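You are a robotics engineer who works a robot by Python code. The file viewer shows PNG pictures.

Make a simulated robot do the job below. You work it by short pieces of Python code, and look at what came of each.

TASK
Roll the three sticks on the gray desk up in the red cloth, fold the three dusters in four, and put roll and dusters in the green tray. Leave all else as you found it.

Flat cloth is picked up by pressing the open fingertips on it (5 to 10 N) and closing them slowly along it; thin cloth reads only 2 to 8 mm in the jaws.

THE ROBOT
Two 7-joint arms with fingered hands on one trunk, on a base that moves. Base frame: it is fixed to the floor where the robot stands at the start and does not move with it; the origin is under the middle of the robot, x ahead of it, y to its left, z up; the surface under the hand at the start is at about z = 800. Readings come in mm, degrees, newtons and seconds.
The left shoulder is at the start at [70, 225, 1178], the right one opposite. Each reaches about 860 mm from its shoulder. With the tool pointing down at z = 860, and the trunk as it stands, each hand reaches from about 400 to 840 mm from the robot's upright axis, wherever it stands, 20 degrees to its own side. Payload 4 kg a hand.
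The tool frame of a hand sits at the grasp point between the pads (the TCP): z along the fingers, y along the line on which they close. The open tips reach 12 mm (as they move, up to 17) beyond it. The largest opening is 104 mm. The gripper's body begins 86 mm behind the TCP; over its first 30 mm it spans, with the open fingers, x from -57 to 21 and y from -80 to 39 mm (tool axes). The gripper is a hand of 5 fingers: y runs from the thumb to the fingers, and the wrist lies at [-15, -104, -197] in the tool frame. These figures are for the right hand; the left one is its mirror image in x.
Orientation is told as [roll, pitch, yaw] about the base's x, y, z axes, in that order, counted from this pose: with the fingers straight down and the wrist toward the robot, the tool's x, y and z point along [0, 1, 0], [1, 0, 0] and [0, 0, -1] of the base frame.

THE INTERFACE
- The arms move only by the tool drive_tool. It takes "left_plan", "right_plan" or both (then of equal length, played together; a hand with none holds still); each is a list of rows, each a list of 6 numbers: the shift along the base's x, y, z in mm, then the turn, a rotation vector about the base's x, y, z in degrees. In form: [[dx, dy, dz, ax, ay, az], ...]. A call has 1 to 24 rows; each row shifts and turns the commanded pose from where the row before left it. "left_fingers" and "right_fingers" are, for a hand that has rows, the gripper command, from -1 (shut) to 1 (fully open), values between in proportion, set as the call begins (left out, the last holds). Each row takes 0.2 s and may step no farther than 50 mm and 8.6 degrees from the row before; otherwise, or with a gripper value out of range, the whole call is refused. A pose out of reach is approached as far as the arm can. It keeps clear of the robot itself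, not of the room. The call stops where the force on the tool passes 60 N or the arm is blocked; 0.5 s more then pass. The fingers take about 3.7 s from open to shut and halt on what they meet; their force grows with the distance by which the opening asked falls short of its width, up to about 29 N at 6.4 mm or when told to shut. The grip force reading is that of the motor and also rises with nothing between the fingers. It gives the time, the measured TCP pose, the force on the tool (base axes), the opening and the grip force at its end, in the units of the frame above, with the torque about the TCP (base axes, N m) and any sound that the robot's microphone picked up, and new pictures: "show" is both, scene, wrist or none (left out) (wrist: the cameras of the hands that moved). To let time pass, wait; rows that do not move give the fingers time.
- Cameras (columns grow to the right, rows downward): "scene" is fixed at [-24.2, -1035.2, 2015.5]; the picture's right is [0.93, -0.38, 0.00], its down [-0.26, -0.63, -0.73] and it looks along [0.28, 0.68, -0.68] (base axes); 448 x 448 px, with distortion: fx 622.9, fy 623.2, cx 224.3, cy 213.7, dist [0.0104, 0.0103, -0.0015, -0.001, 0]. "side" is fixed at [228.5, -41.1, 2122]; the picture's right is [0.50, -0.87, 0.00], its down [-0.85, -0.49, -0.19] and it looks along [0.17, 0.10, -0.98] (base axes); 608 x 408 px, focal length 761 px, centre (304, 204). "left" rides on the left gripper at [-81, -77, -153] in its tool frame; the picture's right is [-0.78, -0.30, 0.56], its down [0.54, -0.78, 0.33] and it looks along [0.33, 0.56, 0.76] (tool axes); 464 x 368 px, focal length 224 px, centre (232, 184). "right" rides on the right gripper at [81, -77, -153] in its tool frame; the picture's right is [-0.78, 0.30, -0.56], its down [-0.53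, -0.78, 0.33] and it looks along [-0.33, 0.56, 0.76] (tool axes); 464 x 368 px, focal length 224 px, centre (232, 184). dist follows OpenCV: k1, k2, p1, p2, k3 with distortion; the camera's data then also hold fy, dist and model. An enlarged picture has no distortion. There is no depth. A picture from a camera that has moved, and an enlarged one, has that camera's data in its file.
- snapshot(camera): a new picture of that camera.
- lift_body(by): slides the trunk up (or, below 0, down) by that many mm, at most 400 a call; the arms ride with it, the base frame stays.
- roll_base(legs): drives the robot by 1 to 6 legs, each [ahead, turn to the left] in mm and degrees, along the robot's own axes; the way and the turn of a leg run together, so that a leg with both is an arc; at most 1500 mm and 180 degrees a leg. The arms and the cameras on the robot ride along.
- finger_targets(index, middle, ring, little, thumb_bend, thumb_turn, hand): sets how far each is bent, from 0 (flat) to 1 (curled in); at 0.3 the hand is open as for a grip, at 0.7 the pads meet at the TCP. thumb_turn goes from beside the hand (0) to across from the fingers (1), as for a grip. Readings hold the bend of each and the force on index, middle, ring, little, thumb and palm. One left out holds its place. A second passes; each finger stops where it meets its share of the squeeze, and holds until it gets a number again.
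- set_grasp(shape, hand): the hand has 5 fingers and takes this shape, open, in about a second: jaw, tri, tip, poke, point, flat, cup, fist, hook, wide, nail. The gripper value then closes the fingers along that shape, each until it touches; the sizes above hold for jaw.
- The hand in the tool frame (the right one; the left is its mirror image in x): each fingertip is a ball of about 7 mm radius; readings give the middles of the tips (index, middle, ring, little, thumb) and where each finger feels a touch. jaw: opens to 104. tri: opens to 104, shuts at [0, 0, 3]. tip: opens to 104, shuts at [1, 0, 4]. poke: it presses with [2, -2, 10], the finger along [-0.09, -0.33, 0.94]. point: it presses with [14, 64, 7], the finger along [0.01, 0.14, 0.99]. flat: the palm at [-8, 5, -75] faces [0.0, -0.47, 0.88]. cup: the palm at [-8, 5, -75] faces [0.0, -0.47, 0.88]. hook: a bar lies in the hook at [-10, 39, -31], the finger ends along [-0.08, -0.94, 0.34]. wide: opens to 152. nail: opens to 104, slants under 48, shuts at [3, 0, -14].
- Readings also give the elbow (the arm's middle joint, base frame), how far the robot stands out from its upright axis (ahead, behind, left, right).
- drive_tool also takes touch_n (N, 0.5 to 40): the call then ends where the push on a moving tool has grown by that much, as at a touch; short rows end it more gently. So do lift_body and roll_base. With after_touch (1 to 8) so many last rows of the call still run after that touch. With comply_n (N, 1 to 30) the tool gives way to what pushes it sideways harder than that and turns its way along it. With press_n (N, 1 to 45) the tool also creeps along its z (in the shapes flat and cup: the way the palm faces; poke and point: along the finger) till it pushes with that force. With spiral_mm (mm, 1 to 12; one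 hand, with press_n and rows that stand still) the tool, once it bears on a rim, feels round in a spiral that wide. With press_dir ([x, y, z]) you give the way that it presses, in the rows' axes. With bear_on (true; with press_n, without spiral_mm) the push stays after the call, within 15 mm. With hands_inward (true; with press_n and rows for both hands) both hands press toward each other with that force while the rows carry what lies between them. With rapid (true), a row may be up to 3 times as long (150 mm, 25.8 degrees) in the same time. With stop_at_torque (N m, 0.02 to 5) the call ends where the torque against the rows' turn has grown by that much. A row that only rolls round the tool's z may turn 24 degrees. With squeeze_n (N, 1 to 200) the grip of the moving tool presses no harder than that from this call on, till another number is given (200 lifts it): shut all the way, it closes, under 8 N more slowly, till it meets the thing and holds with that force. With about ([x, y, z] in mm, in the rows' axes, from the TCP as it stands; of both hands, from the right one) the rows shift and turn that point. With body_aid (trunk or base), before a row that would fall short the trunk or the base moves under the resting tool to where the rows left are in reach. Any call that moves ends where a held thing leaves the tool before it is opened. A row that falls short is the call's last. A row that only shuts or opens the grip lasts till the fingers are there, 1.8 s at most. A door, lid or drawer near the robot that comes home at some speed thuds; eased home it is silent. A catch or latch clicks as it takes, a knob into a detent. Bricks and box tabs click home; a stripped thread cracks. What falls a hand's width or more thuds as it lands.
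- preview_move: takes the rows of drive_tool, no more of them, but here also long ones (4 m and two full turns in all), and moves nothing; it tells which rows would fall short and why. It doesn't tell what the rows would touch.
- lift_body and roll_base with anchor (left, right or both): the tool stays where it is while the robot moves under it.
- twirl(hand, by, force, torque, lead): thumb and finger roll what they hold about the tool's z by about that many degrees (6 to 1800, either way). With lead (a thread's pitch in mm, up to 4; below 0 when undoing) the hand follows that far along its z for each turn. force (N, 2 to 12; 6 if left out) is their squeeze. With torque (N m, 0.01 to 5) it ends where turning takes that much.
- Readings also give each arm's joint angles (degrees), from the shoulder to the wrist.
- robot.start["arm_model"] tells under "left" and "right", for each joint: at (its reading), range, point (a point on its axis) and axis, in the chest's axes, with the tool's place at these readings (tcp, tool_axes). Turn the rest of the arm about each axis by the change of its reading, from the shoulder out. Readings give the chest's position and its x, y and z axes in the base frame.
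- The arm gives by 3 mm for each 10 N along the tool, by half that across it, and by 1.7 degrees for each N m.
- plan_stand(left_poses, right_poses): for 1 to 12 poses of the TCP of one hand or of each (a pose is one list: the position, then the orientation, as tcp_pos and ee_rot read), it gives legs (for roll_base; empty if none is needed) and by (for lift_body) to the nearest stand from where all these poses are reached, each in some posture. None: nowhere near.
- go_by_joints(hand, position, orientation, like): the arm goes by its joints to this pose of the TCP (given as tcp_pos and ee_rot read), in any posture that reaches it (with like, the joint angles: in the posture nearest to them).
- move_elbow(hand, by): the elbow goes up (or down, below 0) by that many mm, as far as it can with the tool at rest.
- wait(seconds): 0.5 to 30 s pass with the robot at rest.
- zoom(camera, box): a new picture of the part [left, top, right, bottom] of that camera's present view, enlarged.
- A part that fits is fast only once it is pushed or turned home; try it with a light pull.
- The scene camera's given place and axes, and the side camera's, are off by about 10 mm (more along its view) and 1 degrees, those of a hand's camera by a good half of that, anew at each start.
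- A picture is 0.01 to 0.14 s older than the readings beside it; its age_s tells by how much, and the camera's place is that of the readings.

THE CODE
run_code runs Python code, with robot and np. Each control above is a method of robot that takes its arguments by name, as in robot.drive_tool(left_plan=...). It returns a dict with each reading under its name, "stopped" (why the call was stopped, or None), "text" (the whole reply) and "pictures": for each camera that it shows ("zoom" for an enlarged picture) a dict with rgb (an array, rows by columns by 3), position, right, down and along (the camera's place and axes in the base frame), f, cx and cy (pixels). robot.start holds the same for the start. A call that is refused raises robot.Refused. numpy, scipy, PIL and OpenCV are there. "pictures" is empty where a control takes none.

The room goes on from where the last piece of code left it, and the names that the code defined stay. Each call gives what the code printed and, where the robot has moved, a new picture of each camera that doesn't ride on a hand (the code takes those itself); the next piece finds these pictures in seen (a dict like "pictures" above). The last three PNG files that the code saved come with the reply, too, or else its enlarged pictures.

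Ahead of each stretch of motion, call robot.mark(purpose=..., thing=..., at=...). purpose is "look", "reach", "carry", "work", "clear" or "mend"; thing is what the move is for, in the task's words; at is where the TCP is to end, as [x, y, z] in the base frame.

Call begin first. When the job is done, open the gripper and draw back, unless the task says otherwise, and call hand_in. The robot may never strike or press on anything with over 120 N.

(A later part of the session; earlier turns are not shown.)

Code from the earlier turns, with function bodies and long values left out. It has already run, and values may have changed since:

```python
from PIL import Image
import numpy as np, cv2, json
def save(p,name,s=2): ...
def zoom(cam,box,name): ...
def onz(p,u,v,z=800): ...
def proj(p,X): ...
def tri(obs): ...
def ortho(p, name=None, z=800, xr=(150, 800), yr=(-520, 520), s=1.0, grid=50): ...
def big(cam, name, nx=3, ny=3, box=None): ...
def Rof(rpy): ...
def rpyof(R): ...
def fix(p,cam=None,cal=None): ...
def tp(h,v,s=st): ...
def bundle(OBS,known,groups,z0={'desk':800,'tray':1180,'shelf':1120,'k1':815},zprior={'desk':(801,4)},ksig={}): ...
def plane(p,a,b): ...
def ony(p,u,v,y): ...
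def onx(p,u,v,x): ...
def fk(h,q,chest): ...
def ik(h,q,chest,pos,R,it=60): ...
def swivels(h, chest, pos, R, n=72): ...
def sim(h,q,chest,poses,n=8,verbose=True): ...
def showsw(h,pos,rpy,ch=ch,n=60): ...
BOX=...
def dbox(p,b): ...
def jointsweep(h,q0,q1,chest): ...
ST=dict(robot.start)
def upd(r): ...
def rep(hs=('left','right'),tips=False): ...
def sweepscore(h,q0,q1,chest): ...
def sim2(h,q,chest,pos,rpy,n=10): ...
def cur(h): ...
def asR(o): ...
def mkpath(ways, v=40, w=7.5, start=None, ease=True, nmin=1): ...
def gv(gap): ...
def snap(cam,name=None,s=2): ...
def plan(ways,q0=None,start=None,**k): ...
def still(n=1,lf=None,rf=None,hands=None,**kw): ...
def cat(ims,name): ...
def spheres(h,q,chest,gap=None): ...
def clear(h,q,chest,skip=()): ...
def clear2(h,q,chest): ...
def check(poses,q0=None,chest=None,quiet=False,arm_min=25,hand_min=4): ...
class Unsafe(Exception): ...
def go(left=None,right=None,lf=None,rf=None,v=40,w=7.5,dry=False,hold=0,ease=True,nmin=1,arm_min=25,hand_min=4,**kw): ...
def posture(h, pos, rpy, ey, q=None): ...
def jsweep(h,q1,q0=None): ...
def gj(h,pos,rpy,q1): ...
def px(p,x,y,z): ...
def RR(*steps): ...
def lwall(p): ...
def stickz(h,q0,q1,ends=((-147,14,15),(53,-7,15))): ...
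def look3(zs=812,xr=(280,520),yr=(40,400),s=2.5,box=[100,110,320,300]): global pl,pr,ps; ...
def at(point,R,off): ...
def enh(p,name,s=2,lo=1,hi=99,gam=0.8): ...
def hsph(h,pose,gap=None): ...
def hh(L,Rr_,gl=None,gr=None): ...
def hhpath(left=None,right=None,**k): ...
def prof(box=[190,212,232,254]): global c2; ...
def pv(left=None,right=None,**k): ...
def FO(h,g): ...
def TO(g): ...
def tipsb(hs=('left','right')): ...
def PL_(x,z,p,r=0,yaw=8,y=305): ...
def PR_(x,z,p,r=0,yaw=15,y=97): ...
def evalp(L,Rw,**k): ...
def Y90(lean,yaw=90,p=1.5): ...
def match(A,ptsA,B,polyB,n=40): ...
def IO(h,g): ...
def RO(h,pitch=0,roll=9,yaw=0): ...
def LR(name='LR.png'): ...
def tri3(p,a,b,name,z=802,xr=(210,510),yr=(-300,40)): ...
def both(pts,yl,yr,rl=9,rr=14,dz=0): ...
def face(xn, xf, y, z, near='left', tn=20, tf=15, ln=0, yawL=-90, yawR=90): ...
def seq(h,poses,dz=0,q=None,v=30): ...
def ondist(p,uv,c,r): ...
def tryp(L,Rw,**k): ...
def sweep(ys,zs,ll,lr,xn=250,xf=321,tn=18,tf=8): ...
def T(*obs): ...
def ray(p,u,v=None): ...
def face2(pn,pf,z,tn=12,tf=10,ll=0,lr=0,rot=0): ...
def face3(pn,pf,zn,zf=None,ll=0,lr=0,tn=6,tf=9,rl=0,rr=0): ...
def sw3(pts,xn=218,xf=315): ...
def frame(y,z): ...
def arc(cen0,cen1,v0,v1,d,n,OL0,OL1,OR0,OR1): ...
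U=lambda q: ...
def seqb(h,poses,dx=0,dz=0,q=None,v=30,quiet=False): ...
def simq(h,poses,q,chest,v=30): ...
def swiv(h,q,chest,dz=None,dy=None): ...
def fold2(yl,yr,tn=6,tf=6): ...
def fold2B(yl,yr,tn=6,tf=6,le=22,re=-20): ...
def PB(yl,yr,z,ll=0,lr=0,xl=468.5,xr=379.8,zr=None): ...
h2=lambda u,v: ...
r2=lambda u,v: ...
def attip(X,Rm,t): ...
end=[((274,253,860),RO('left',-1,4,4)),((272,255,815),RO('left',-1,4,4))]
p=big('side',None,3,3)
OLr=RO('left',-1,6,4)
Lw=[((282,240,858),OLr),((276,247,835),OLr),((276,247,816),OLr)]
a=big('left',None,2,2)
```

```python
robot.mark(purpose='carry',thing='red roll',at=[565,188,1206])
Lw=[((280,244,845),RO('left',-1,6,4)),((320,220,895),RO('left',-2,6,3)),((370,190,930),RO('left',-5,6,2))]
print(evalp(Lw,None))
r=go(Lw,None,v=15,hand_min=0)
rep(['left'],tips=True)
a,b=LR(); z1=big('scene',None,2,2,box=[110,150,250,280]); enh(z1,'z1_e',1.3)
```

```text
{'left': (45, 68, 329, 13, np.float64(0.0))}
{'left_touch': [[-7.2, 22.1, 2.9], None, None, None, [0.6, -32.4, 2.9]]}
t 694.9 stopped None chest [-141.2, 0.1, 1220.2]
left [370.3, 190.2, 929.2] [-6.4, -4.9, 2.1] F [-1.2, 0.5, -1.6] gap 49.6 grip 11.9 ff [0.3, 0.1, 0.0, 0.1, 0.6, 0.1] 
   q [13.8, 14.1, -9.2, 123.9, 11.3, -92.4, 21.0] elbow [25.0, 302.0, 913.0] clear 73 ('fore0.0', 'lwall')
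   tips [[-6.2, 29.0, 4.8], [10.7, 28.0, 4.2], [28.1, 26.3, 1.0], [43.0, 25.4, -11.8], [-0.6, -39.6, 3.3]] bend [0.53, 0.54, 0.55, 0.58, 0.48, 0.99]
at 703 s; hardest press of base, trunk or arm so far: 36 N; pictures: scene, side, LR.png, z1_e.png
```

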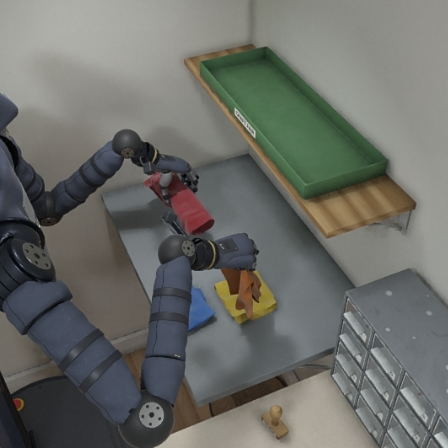

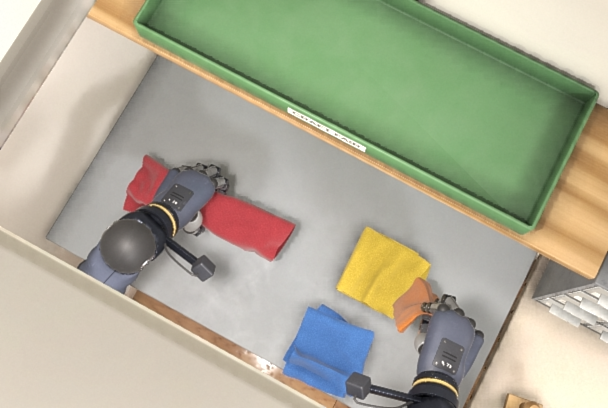

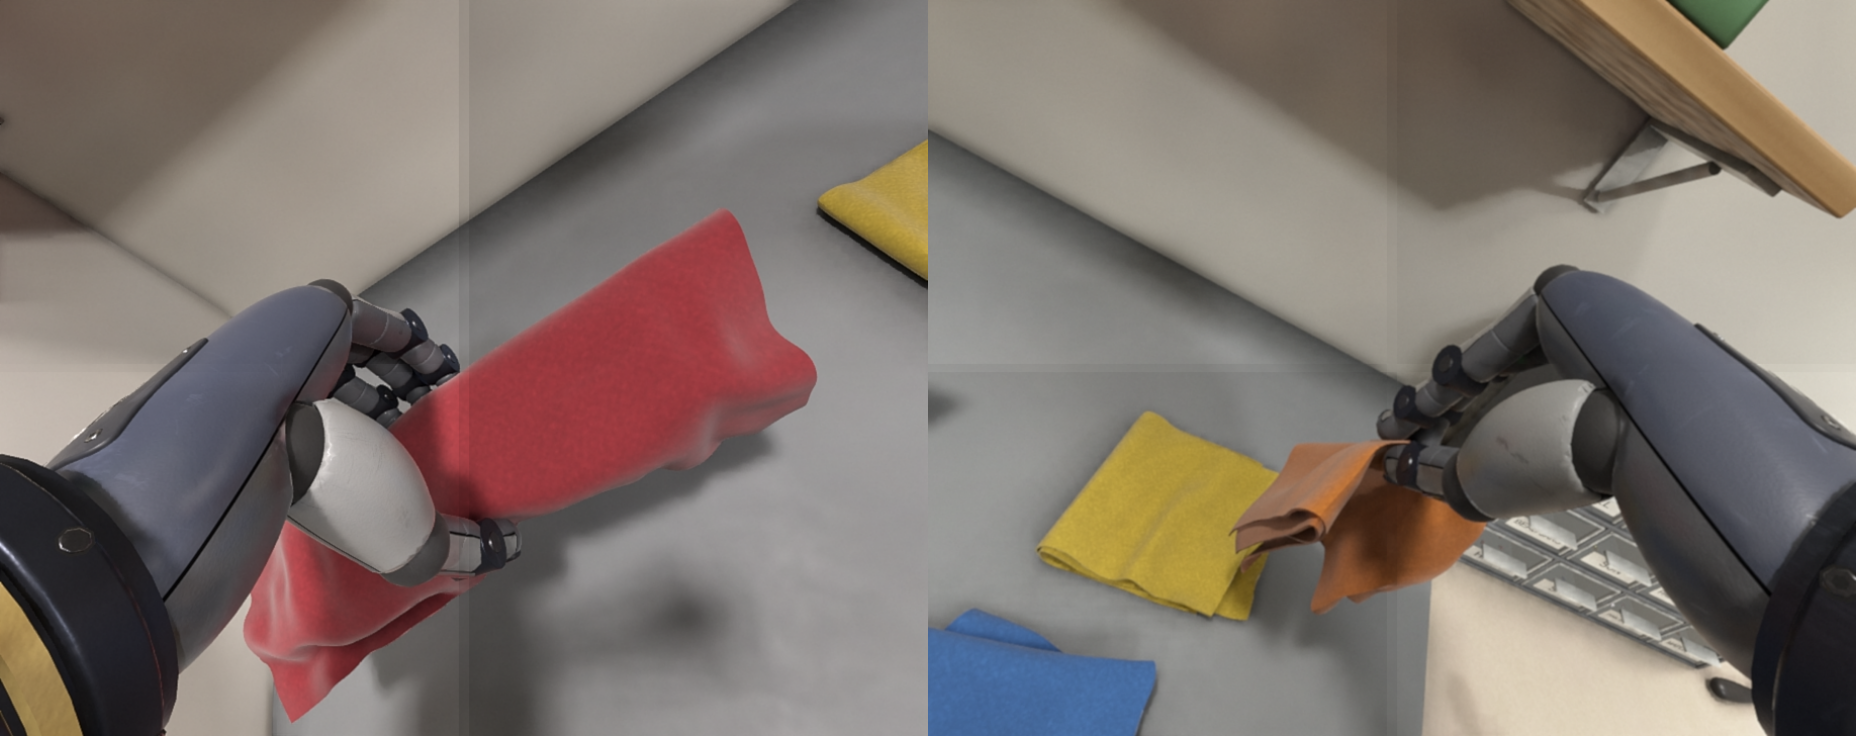

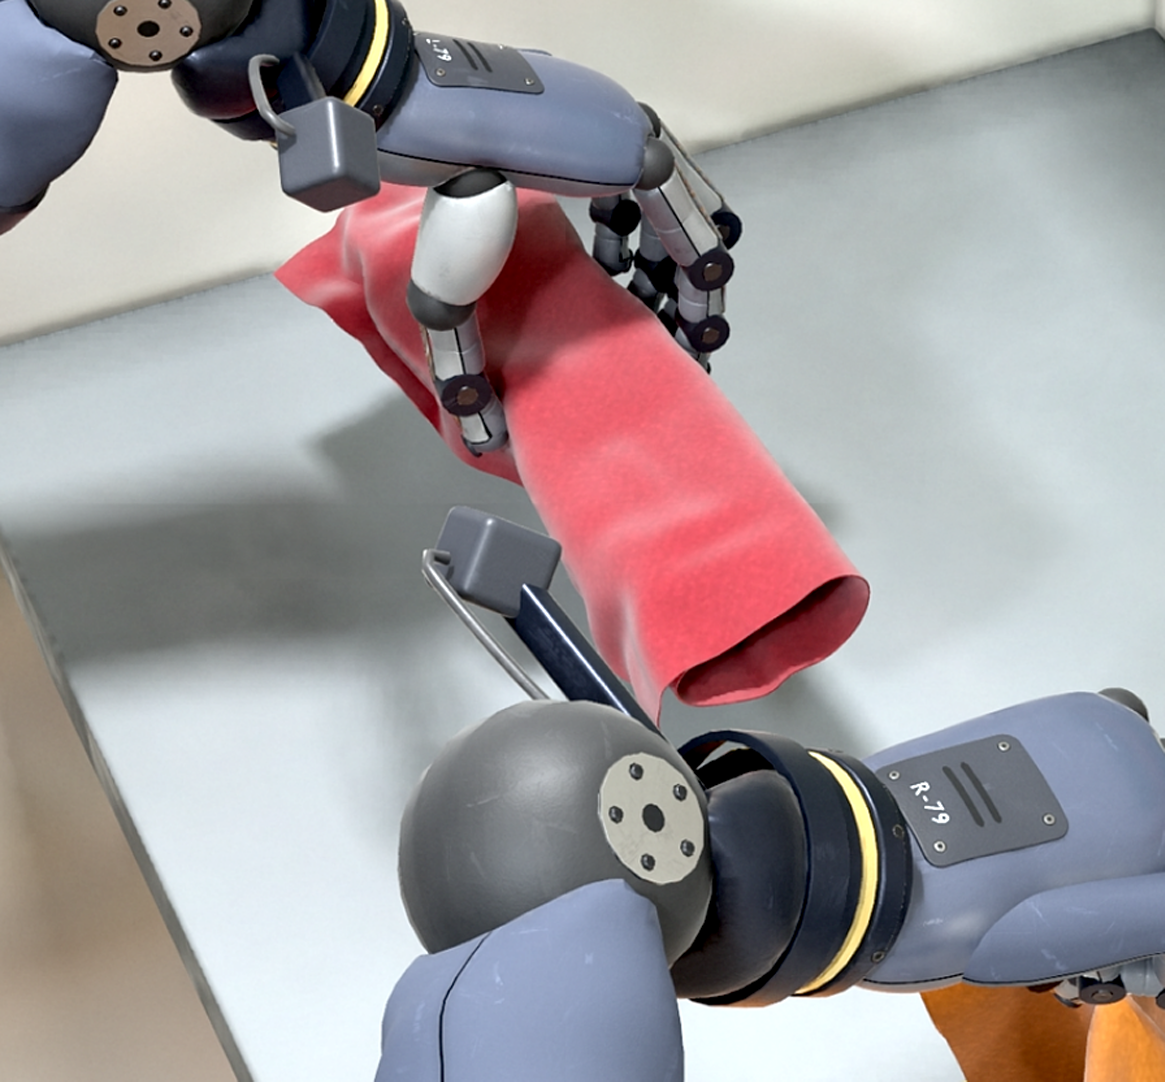

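```python
print('left tail corner',T((a,(294,722)),(z1,(274/1.3,274/1.3)))); print('right tail',T((a,(808,402)),(z1,(660/1.3,728/1.3))),'right far',T((a,(727,211)),(z1,(855/1.3,577/1.3))), T((a,(814,370)),(z1,(668/1.3,688/1.3))))
r=upd(robot.lift_body(by=220)); print(r['text'][:300]); rep()
```

```text
left tail corner (array([301.4, 320.9, 895.7]), [0.5, 0.5])
right tail (array([344.7,  65. , 890.9]), [0.4, 0.4]) right far (array([407.5,  56.6, 937.9]), [0.3, 0.3]) (array([347.5,  62.4, 909.5]), [0.6, 0.6])
time: 706.3
left_tcp_pos: [370.5, 190.0, 1148.7]
left_ee_rot: [-6.4, -4.9, 2.1]
left_force: [0.4, -1.1, -2.9]
left_wrist_torque: [0.04, -0.17, 0.22]
left_finger_gap: 49.6
left_grasp_force: 11.9
left_shape: jaw
left_bend: [0.53, 0.54, 0.55, 0.58, 0.48, 0.99]
left_finger forces: [0.2, 0.0, 0.0, 0.1, 0
t 706.3 stopped None chest [-140.7, 0.1, 1439.8]
left [370.5, 190.0, 1148.7] [-6.4, -4.9, 2.1] F [0.4, -1.1, -2.9] gap 49.6 grip 11.9 ff [0.2, 0.0, 0.0, 0.1, 0.6, 0.1] 
   q [13.8, 13.9, -9.0, 124.0, 11.2, -92.4, 20.8] elbow [24.0, 301.0, 1133.0] clear 58 ('hand5', 'shelf')
right [380.4, -184.2, 1238.9] [9.9, -19.7, 0.0] F [-0.5, -0.4, 1.9] gap 0.0 grip 16.2 ff [0.0, 0.0, 0.0, 0.0, 0.0, 0.1] 
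   q [38.1, 54.6, -42.4, 132.7, 25.1, -72.4, 63.6] elbow [64.0, -486.0, 1290.0] clear 95 ('hand2', 'tray_f')
at 707 s; hardest press of base, trunk or arm so far: 36 N; pictures: scene, side
```

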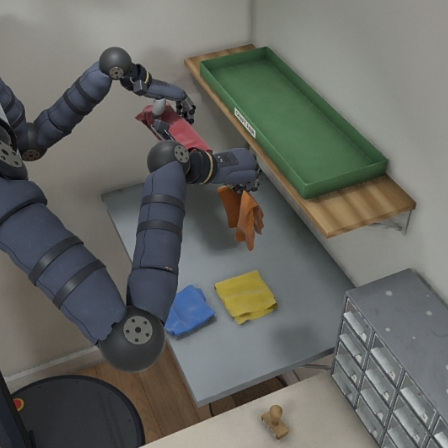

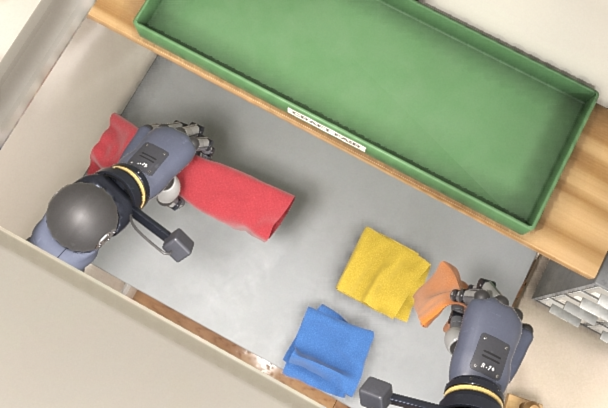

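```python
BOX['shelf']=([484,-322,1168],[712,440,1188])
Q=lambda x,z,p_: ((x,188,z),RO('left',p_,6,0.7))
La=[Q(392,1225,-15),Q(445,1305,-28),Q(530,1325,-38),Q(605,1305,-44),Q(635,1278,-45)]
Lb=[Q(628,1258,-43),Q(604,1237,-32),Q(584,1219,-16),Q(571,1209,-1)]
seq('left',La+Lb)
```

```text
left [ 392  188 1225] q [ 20.  14.  -9. 128.  11. -93.  20.] elb [  60.  302. 1146.] err 0.0 mg 16 arm 73 ('fore0.0', 'lwall') hand 58 ('hand5', 'shelf')
   left [ 445  188 1305] q [ 30.  13.  -9. 125.  10. -87.  19.] elb [ 106.  299. 1170.] err 0.0 mg 16 arm 74 ('fore0.0', 'lwall') hand 51 ('hand1', 'tray_f')
   left [ 530  188 1325] q [ 35.  12. -10. 110.   7. -67.  17.] elb [ 129.  290. 1185.] err 0.0 mg 22 arm 79 ('fore0.0', 'lwall') hand 64 ('hand4', 'tray_f')
   left [ 605  188 1305] q [ 38.  10. -11.  93.   5. -48.  15.] elb [ 145.  279. 1196.] err 0.0 mg 33 arm 88 ('fore0.0', 'lwall') hand 62 ('hand1', 'bwall')
   left [ 635  188 1278] q [ 39.   9. -11.  84.   4. -39.  15.] elb [ 152.  273. 1200.] err 0.0 mg 32 arm 101 ('fore0.0', 'lwall') hand 32 ('hand1', 'bwall')
   left [ 628  188 1258] q [ 38.   9. -12.  84.   4. -40.  15.] elb [ 144.  273. 1193.] err 0.0 mg 32 arm 103 ('fore0.0', 'lwall') hand 38 ('hand1', 'bwall')
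   left [ 604  188 1237] q [ 38.  10. -12.  87.   8. -54.  15.] elb [ 146.  278. 1196.] err 0.0 mg 33 arm 98 ('fore0.0', 'lwall') hand 22 ('hand4', 'shelf')
   left [ 584  188 1219] q [ 44.  10. -13.  83.  12. -71.  14.] elb [ 169.  277. 1218.] err 0.0 mg 33 arm 98 ('fore0.0', 'lwall') hand 12 ('hand4', 'shelf')
   left [ 571  188 1209] q [ 51.   9. -13.  74.  16. -84.  14.] elb [ 196.  271. 1250.] err 0.0 mg 31 arm 101 ('fore0.0', 'lwall') hand 8 ('hand1', 'shelf')
at 707 s; hardest press of base, trunk or arm so far: 36 N; pictures: none, as the robot has not moved
```

```python
QR=lambda x,y,z,p_: ((x,y,z),RO('right',p_,9,0))
Ra=[QR(388,-175,1290,-27),QR(425,-160,1360,-36),QR(480,-150,1392,-38),QR(545,-145,1392,-36),QR(590,-142,1380,-34)]
print(evalp(La,Ra))
r=go(La,Ra,v=22,w=4)
rep()
a=robot.snapshot(camera='left')['pictures']['left']; z1=zoom('scene',[190,30,330,170],'z1'); z1['cam']='scene'; enh(z1,'z1_e',2.5); a['cam']='left'; enh(a,'La',2)
```

```text
{'left': (73, 32, 302, 16, np.float64(0.0)), 'right': (210, 92, -378, 8, np.float64(0.0)), 'hh': (166, 15, 15)}
{'left_touch': [[-7.4, 23.5, 4.4], [10.7, 20.5, 5.4], None, None, [-0.1, -32.9, 3.6]]}
t 715.9 stopped None chest [-141.1, 0.3, 1439.8]
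left [634.8, 188.6, 1278.7] [-5.8, -45.2, 0.5] F [-0.6, 0.1, -1.4] gap 49.0 grip 11.9 ff [2.1, 0.4, 0.0, 0.1, 0.6, 0.0] 
   q [40.2, 12.6, -15.8, 83.8, 3.7, -38.8, 20.7] elbow [152.0, 291.0, 1205.0] clear 33 ('hand1', 'bwall')
right [589.8, -141.6, 1380.5] [9.0, -34.5, 0.3] F [-0.4, -0.1, 3.3] gap 0.0 grip 16.3 ff [0.1, 0.1, 0.1, 0.0, 0.0, 0.0] 
   q [65.4, 30.2, -45.8, 93.2, 23.0, -61.9, 47.2] elbow [200.0, -379.0, 1331.0] clear 93 ('hand5', 'bwall')
z1 (448, 448, 3) 1993.9 109.6 587.0
at 717 s; hardest press of base, trunk or arm so far: 36 N; pictures: scene, side, z1.png, z1_e.png, La.png
```

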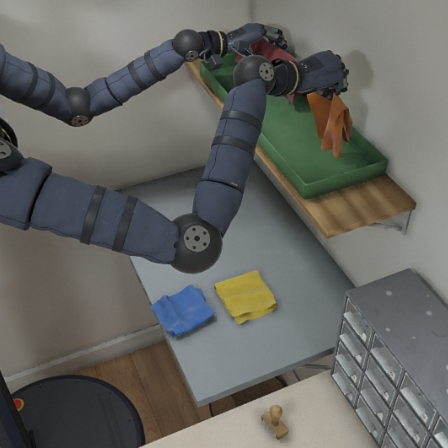

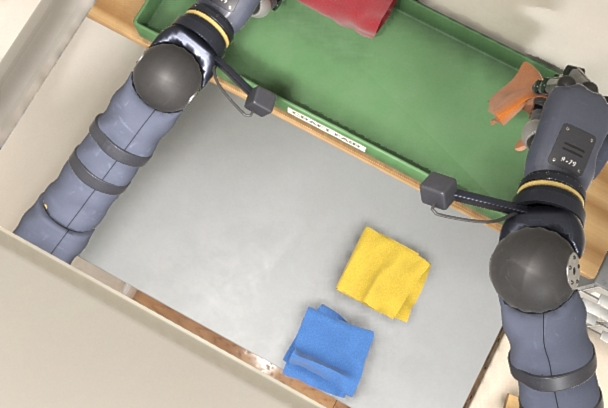

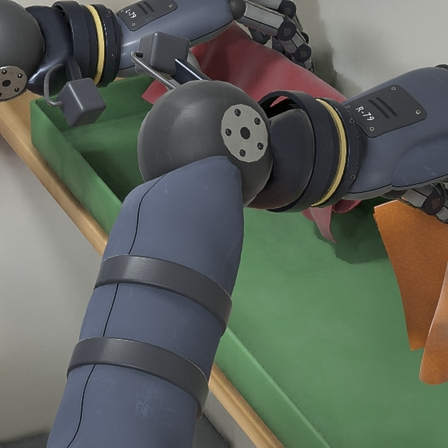

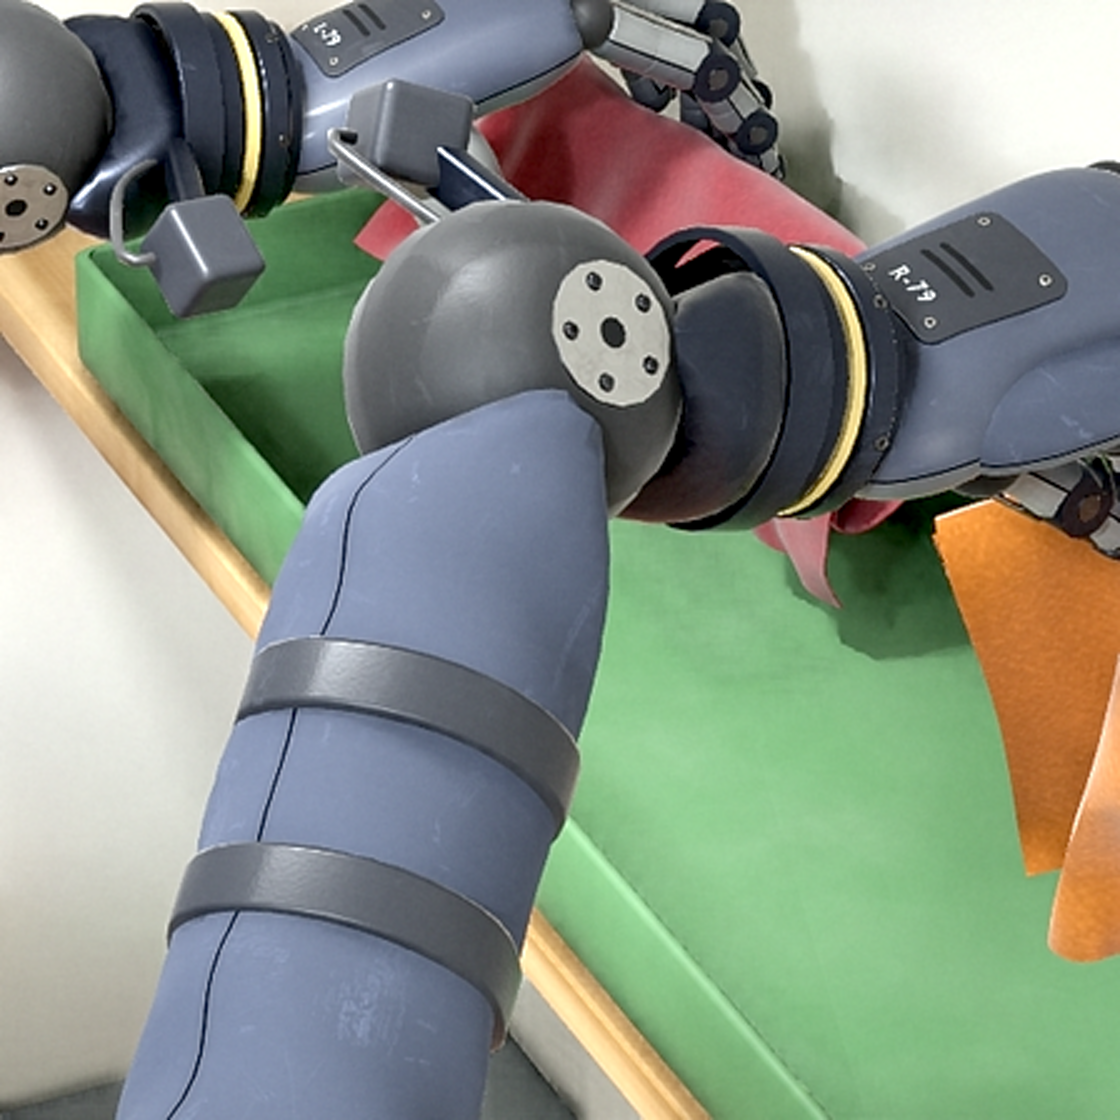

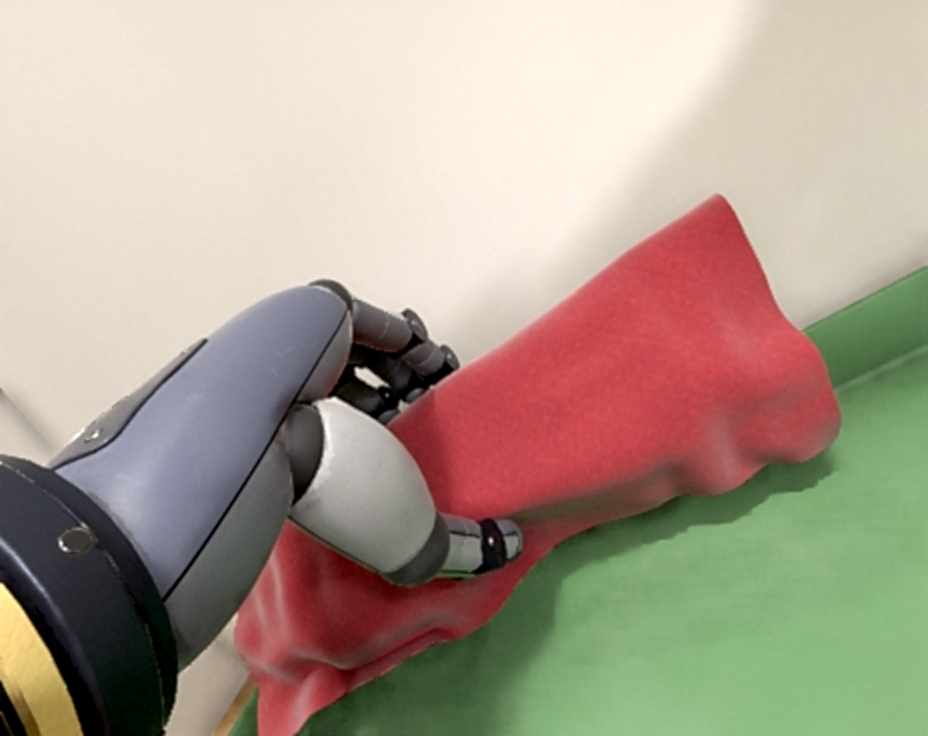

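```python
Lb=[Q(635,1254,-46),Q(614,1240,-42),Q(592,1229,-33),Q(577,1218,-17),Q(571,1209,-2)]
print(evalp(Lb,None))
r=go(Lb,None,v=10,w=4,hand_min=2)
rep(['left'],tips=True); tipsb(['left'])
a=big('left',None,2,2); Image.fromarray(a['rgb']).save('La.png'); z1=zoom('scene',[185,30,305,150],'z1'); z1['cam']='scene'; enh(z1,'z1_e',2.5)
```

```text
{'left': (74, 9, 303, 33, np.float64(0.0))}
{'left_touch': [[-6.3, 22.4, 5.3], [10.2, 20.9, 2.9], [26.8, 19.6, 2.0], None, [-0.6, -32.3, 1.6]]}
t 726.2 stopped None chest [-141.1, 0.1, 1439.8]
left [570.7, 187.2, 1209.6] [-6.0, -2.1, 0.6] F [0.6, -0.7, -0.9] gap 47.2 grip 12.2 ff [4.1, 0.7, 1.2, 0.0, 1.1, 0.1] 
   q [51.3, 11.8, -17.1, 75.3, 19.1, -82.8, 16.8] elbow [194.0, 287.0, 1252.0] clear 10 ('hand1', 'shelf')
   tips [[-5.5, 28.3, 3.5], [11.0, 27.9, 3.8], [27.4, 25.2, 0.6], [42.9, 24.1, -11.9], [-1.2, -39.1, 2.8]] bend [0.54, 0.54, 0.56, 0.59, 0.51, 0.99]
left [[599.1, 181.7, 1207.7], [598.6, 198.0, 1205.7], [595.7, 214.7, 1207.1], [594.1, 231.4, 1217.8], [531.7, 185.3, 1205.5]]
z1 (448, 448, 3) 2327.2 146.5 684.9
at 730 s; hardest press of base, trunk or arm so far: 36 N; pictures: scene, side, La.png, z1.png, z1_e.png
```

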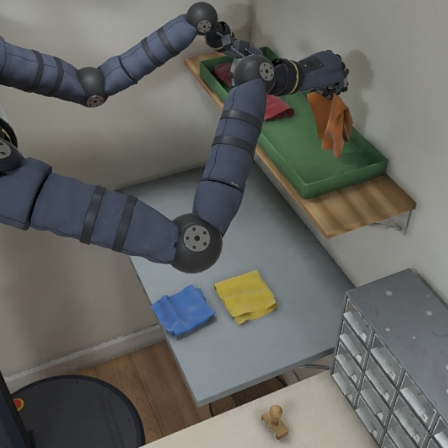

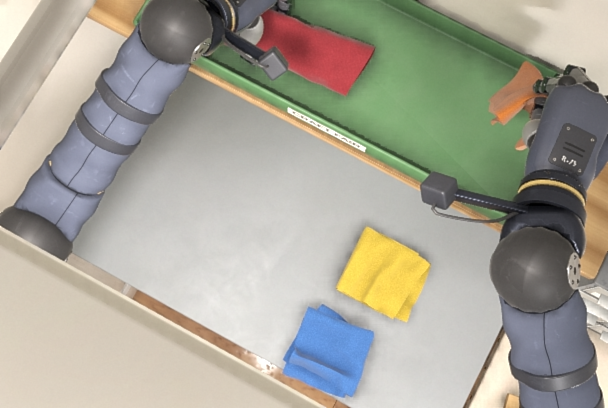

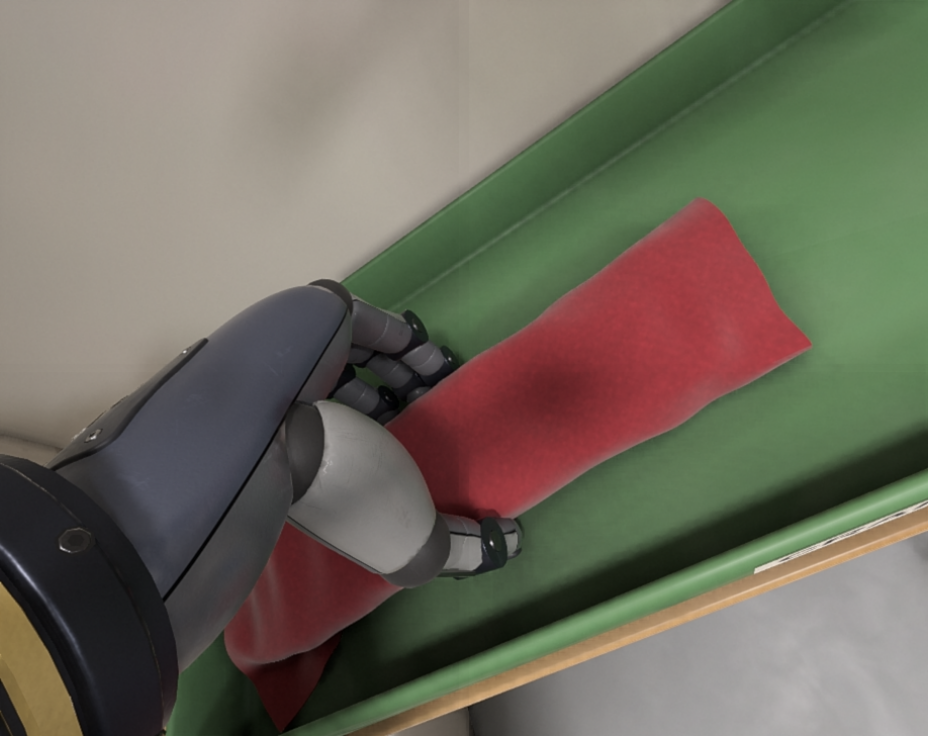

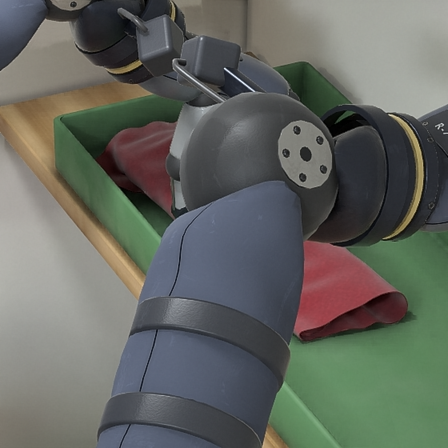

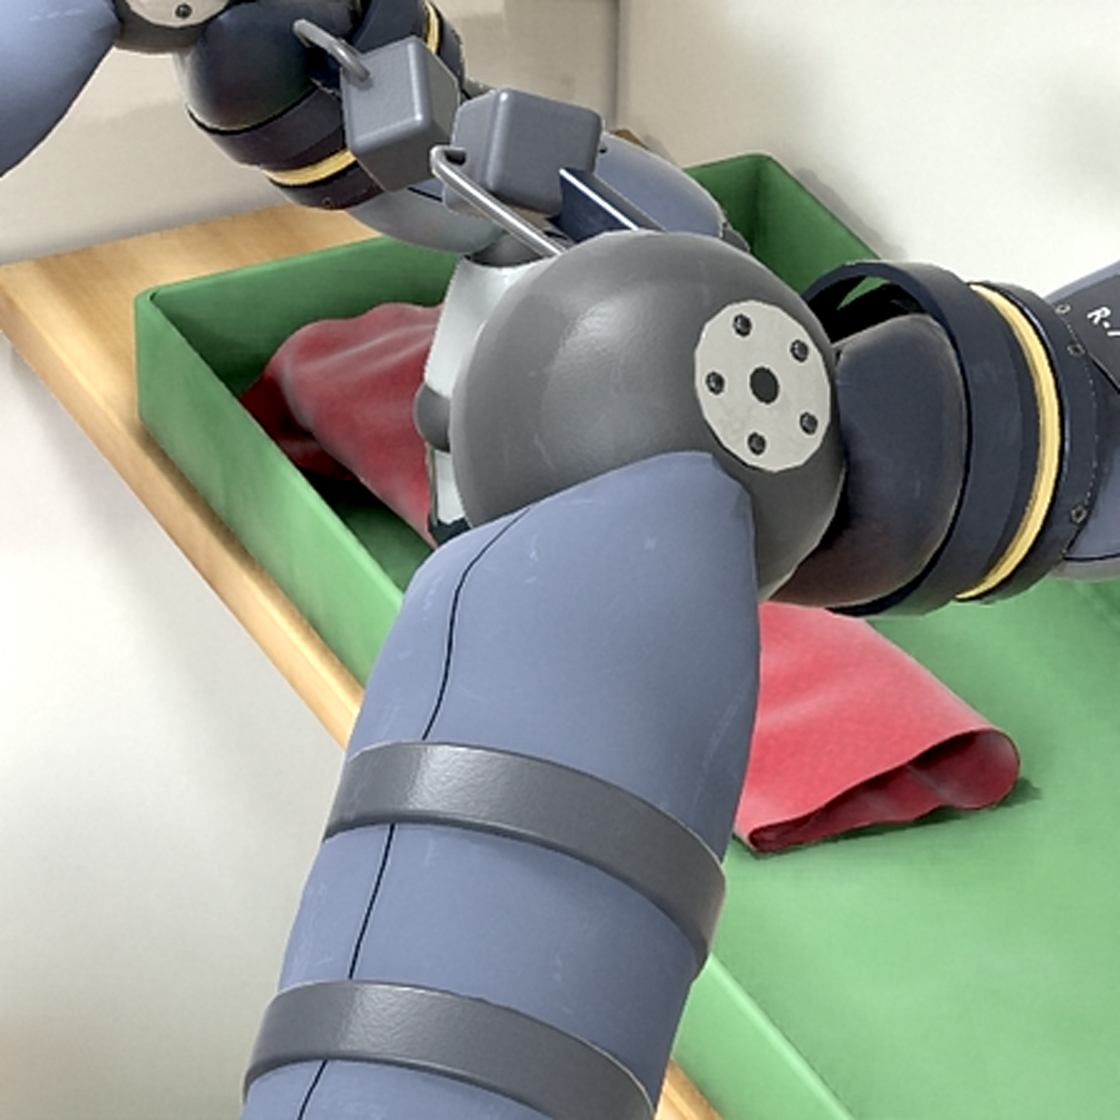

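```python
fg=(3,35,3.8)
f0=np.array([606,190,1202])
Ln=[attip(f0,RO('left',10,6,0.7),fg),attip(f0+[-4,0,0],RO('left',21,6,0.7),fg),attip(f0+[-32,0,0],RO('left',21,6,0.7),fg),attip(f0+[-24,0,12],RO('left',18,6,0.7),fg),attip(f0+[-24,0,70],RO('left',0,6,0.7),fg)]
seq('left',Ln)
for P_ in Ln: print((P_[0]+P_[1]@np.array([0,-40,3])).round(0))
```

```text
left [ 572.  187. 1212.] q [ 61.   9. -18.  60.  22. -90.  15.] elb [ 223.  272. 1297.] err 0.0 mg 25 arm 94 ('fore0.0', 'lwall') hand 6 ('hand1', 'shelf')
   left [ 571.  187. 1218.] q [ 71.   6. -18.  41.  23. -93.  12.] elb [ 246.  254. 1351.] err 0.0 mg 22 arm 114 ('fore0.0', 'lwall') hand 6 ('hand1', 'shelf')
   left [ 543.  187. 1218.] q [  64.    8.  -18.   55.   24. -100.   15.] elb [ 232.  267. 1316.] err 0.0 mg 15 arm 111 ('fore0.0', 'lwall') hand 3 ('hand4', 'tray_f')
   left [ 550.  187. 1229.] q [ 64.   9. -18.  57.  23. -98.  15.] elb [ 232.  269. 1316.] err 0.0 mg 17 arm 109 ('fore0.0', 'lwall') hand 11 ('hand4', 'tray_f')
   left [ 547.  187. 1276.] q [ 56.  12. -16.  81.  21. -95.  18.] elb [ 209.  289. 1277.] err 0.0 mg 17 arm 88 ('fore0.0', 'lwall') hand 14 ('hand4', 'tray_f')
[ 532.  186. 1216.]
[ 532.  186. 1230.]
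[ 504.  186. 1230.]
[ 511.  186. 1238.]
[ 507.  186. 1273.]
at 730 s; hardest press of base, trunk or arm so far: 36 N; pictures: none, as the robot has not moved
```

```python
r=upd(robot.drive_tool(left_plan=[[0,0,-2,0,0,0]]*2))
r=upd(robot.drive_tool(left_plan=[[1.5,0,0,0,0,0]]*3+[[0]*6],left_fingers=gv(62)))
rep(['left'],tips=True); tipsb(['left'])
p,R=cur('left'); R=asR(R); fg=np.array(ST['left_fingertips'][:2]).mean(0); f0=p+R@fg; f0[2]=1202.5; print(f0)
Ln=[attip(f0,RO('left',10,6,0.7),fg),attip(f0+[-2,0,0],RO('left',20,6,0.7),fg)]
r=go(Ln,None,v=12,w=5,hand_min=2)
r=upd(robot.finger_targets(thumb_turn=0.2,hand='left'))
rep(['left'],tips=True); tipsb(['left'])
a=big('left',None,2,2); Image.fromarray(a['rgb']).save('La.png')
```

```text
t 737.2 stopped None chest [-142.7, -0.4, 1439.8]
left [573.3, 186.7, 1207.7] [-5.8, -1.6, 0.7] F [-4.0, -1.0, 4.7] gap 62.8 grip 11.5 ff [0.0, 0.0, 0.0, 0.0, 5.3, 0.1] 
   q [52.0, 11.5, -17.3, 73.4, 19.0, -82.3, 16.5] elbow [196.0, 285.0, 1255.0] clear 7 ('hand1', 'shelf')
   tips [[-6.3, 37.7, 3.8], [10.6, 39.1, 4.5], [27.7, 36.8, 0.0], [41.7, 36.9, -12.4], [-1.3, -40.3, 3.0]] bend [0.47, 0.45, 0.48, 0.49, 0.46, 0.99]
left [[611.2, 180.5, 1205.6], [612.4, 197.3, 1203.2], [609.8, 214.7, 1205.9], [609.4, 229.9, 1216.8], [533.1, 184.6, 1203.7]]
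[ 611.8  188.9 1202.5]
{'left_touch': [None, [15.2, 37.4, 12.2], None, None, None]}
t 740.8 stopped None chest [-141.5, -0.2, 1438.8]
left [578.9, 187.8, 1220.0] [-6.0, 18.9, 0.8] F [1.9, -0.2, 3.8] gap 64.6 grip 2.7 ff [0.0, 4.8, 0.1, 0.0, 0.1, 0.0] 
   q [71.7, 7.4, -21.6, 40.7, 26.0, -90.5, 12.6] elbow [246.0, 260.0, 1353.0] clear 7 ('hand1', 'shelf')
   tips [[-6.3, 37.6, 4.1], [10.5, 37.8, 4.1], [28.5, 38.2, -0.3], [42.4, 41.2, -12.4], [-19.5, -39.7, 2.4]] bend [0.46, 0.46, 0.47, 0.46, 0.46, 0.89]
left [[613.5, 181.6, 1204.6], [612.8, 198.3, 1202.9], [613.8, 216.7, 1205.1], [619.8, 231.8, 1214.1], [541.5, 167.6, 1232.5]]
at 741 s; hardest press of base, trunk or arm so far: 36 N; pictures: scene, side, La.png
```

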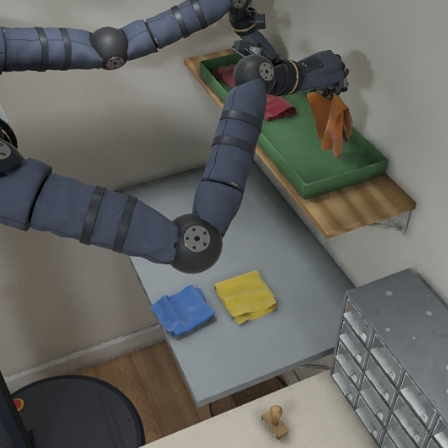

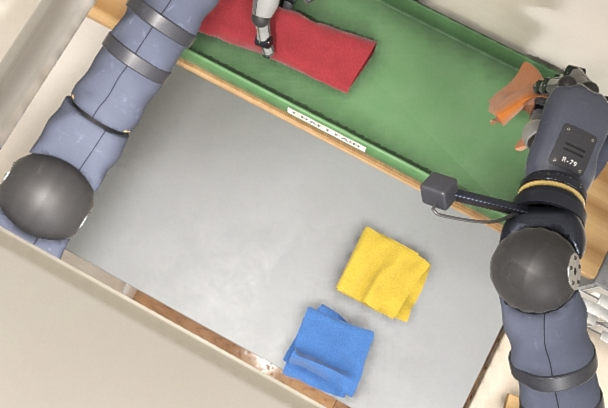

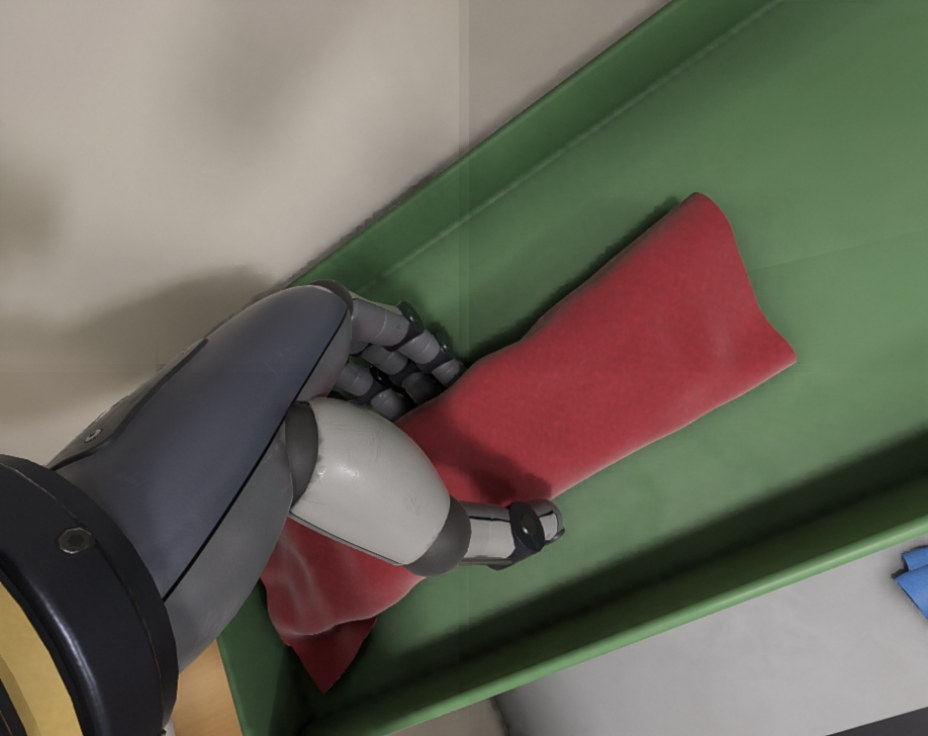

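```python
p=big('side',None,2,2,box=[130,0,608,240]); ims=[np.asarray(ortho(fix(k),None,z=1203,xr=(470,710),yr=(20,360),s=2.6,grid=25)) for k in (p,a)]
Image.fromarray(np.hstack(ims)).save('t3.png')
```

```text
at 741 s; hardest press of base, trunk or arm so far: 36 N; pictures: t3.png
```

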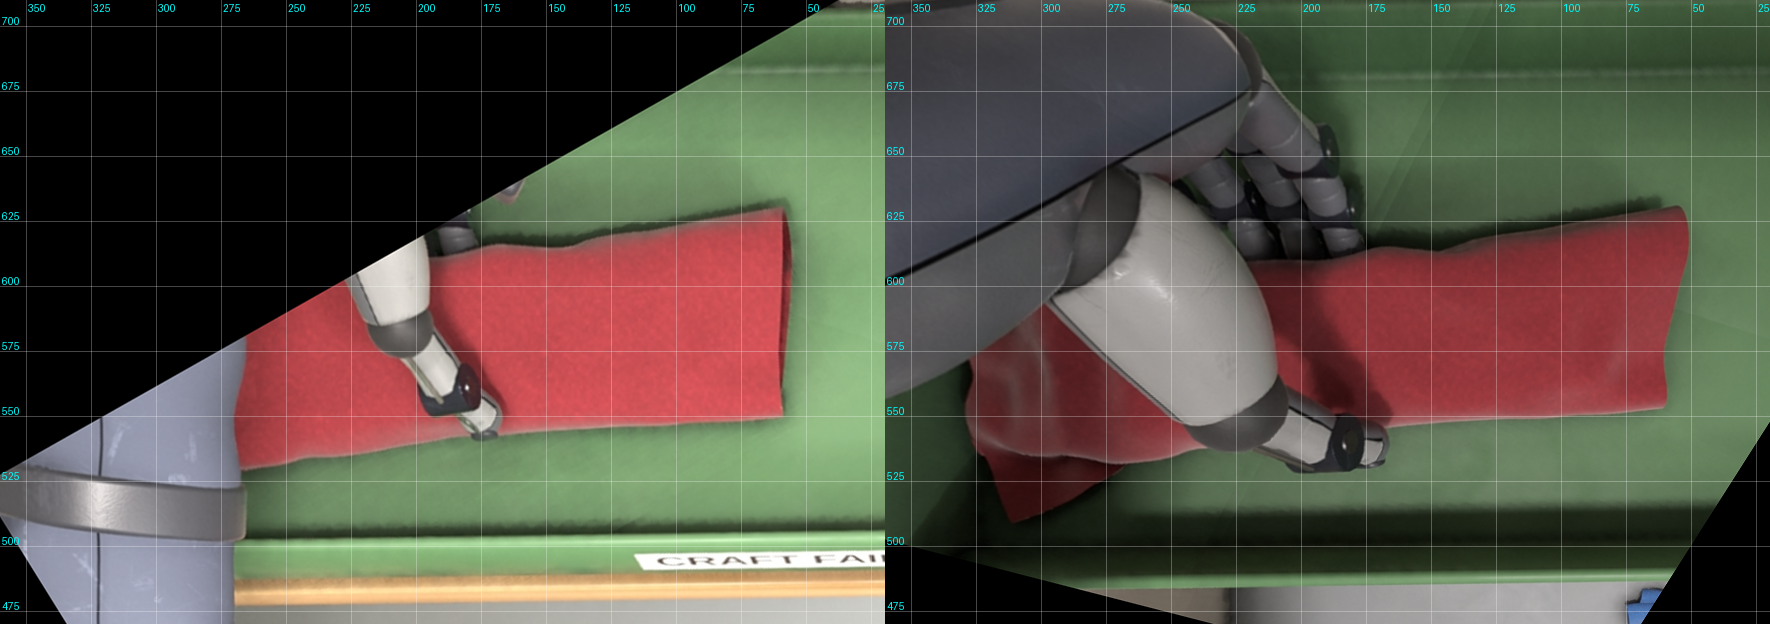

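```python
r=upd(robot.finger_targets(thumb_turn=0.88,thumb_bend=0.56,hand='left')); tipsb(['left'])
p,R=cur('left'); R=asR(R); fg=np.array(ST['left_fingertips'][:2]).mean(0); f0=p+R@fg; f0[2]=1206; print(f0)
th=np.array(ST['left_fingertips'][4])
Ln=[attip(f0+[-2,0,0],RO('left',20,6,0),fg),attip(f0+[-33,-1,0],RO('left',20,6,-4),fg)]
for P_ in Ln: print('thumb',(P_[0]+P_[1]@th).round(0))
print(evalp(Ln,None))
```

```text
left [[613.5, 181.6, 1204.6], [612.8, 198.3, 1202.9], [613.8, 216.7, 1205.1], [619.8, 231.8, 1214.1], [552.4, 169.7, 1227.6]]
[ 613.1  189.9 1206. ]
thumb [ 551.  171. 1231.]
thumb [ 518.  174. 1231.]
{'left': (102, 4, 276, 17, np.float64(0.0))}
at 742 s; hardest press of base, trunk or arm so far: 36 N; pictures: scene, side
```

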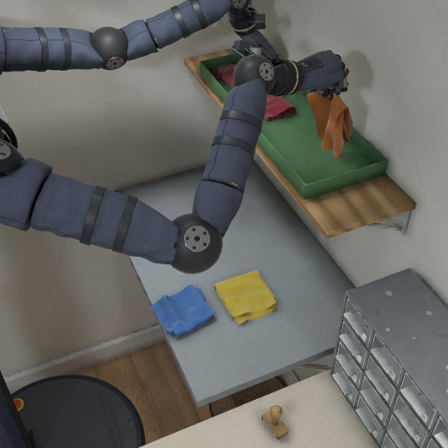

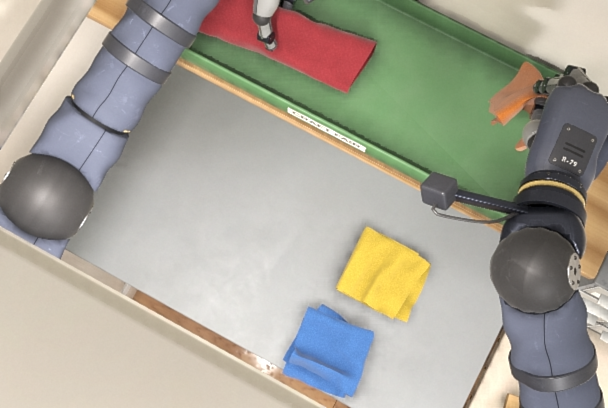

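```python
robot.mark(purpose='carry',thing='red roll (to the front of the tray)',at=Ln[-1][0].round(0).tolist())
r=go(Ln,None,v=6,w=3,hand_min=0,touch_n=8)
rep(['left']); tipsb(['left'])
p,R=cur('left'); R=asR(R); f1=p+R@fg
robot.mark(purpose='clear',thing='red roll',at=[420,170,1310])
Lc=[attip(f1+[9,0,4],RO('left',19,6,-4),fg),attip(f1+[14,0,35],RO('left',12,6,-3),fg),attip(f1+[0,0,85],RO('left',-8,6,-2),fg),((500,175,1320),RO('left',-22,6,0))]
print(evalp(Lc,None))
r=go(Lc,None,v=22,w=6,hand_min=0)
rep(['left'])
a=big('left',None,2,2); Image.fromarray(a['rgb']).save('La.png')
p=big('side',None,2,2,box=[130,0,608,240]); ims=[np.asarray(ortho(fix(k),None,z=1203,xr=(470,710),yr=(20,360),s=2.6,grid=25)) for k in (p,a)]
Image.fromarray(np.hstack(ims)).save('t3.png')
```

```text
{'left_touch': [None, [14.8, 37.1, 12.8], None, None, None]}
t 743.7 stopped None chest [-141.3, 0.0, 1439.3]
left [545.5, 189.7, 1221.3] [-6.1, 20.7, -4.1] F [2.9, -1.6, 3.0] gap 51.9 grip 1.0 ff [0.1, 3.3, 0.0, 0.0, 0.0, 0.1] 
   q [66.6, 11.2, -23.5, 53.2, 31.1, -97.6, 12.1] elbow [235.0, 281.0, 1327.0] clear 3 ('hand4', 'tray_f')
left [[578.9, 180.6, 1204.8], [579.7, 197.3, 1203.1], [582.2, 215.5, 1205.2], [589.8, 230.1, 1214.1], [517.8, 173.9, 1229.8]]
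{'left': (42, 15, 335, 20, np.float64(0.0))}
t 746.2 stopped None chest [-141.4, 0.2, 1439.3]
left [498.7, 175.6, 1318.5] [-6.1, -21.8, 0.3] F [0.6, 0.4, -2.2] gap 51.8 grip 0.0 ff [0.0, 0.0, 0.0, 0.1, 0.0, 0.1] 
   q [44.5, 20.2, -19.3, 109.7, 17.7, -87.0, 27.8] elbow [161.0, 333.0, 1230.0] clear 44 ('fore0.0', 'lwall')
at 746 s; hardest press of base, trunk or arm so far: 36 N; pictures: scene, side, La.png, t3.png
```

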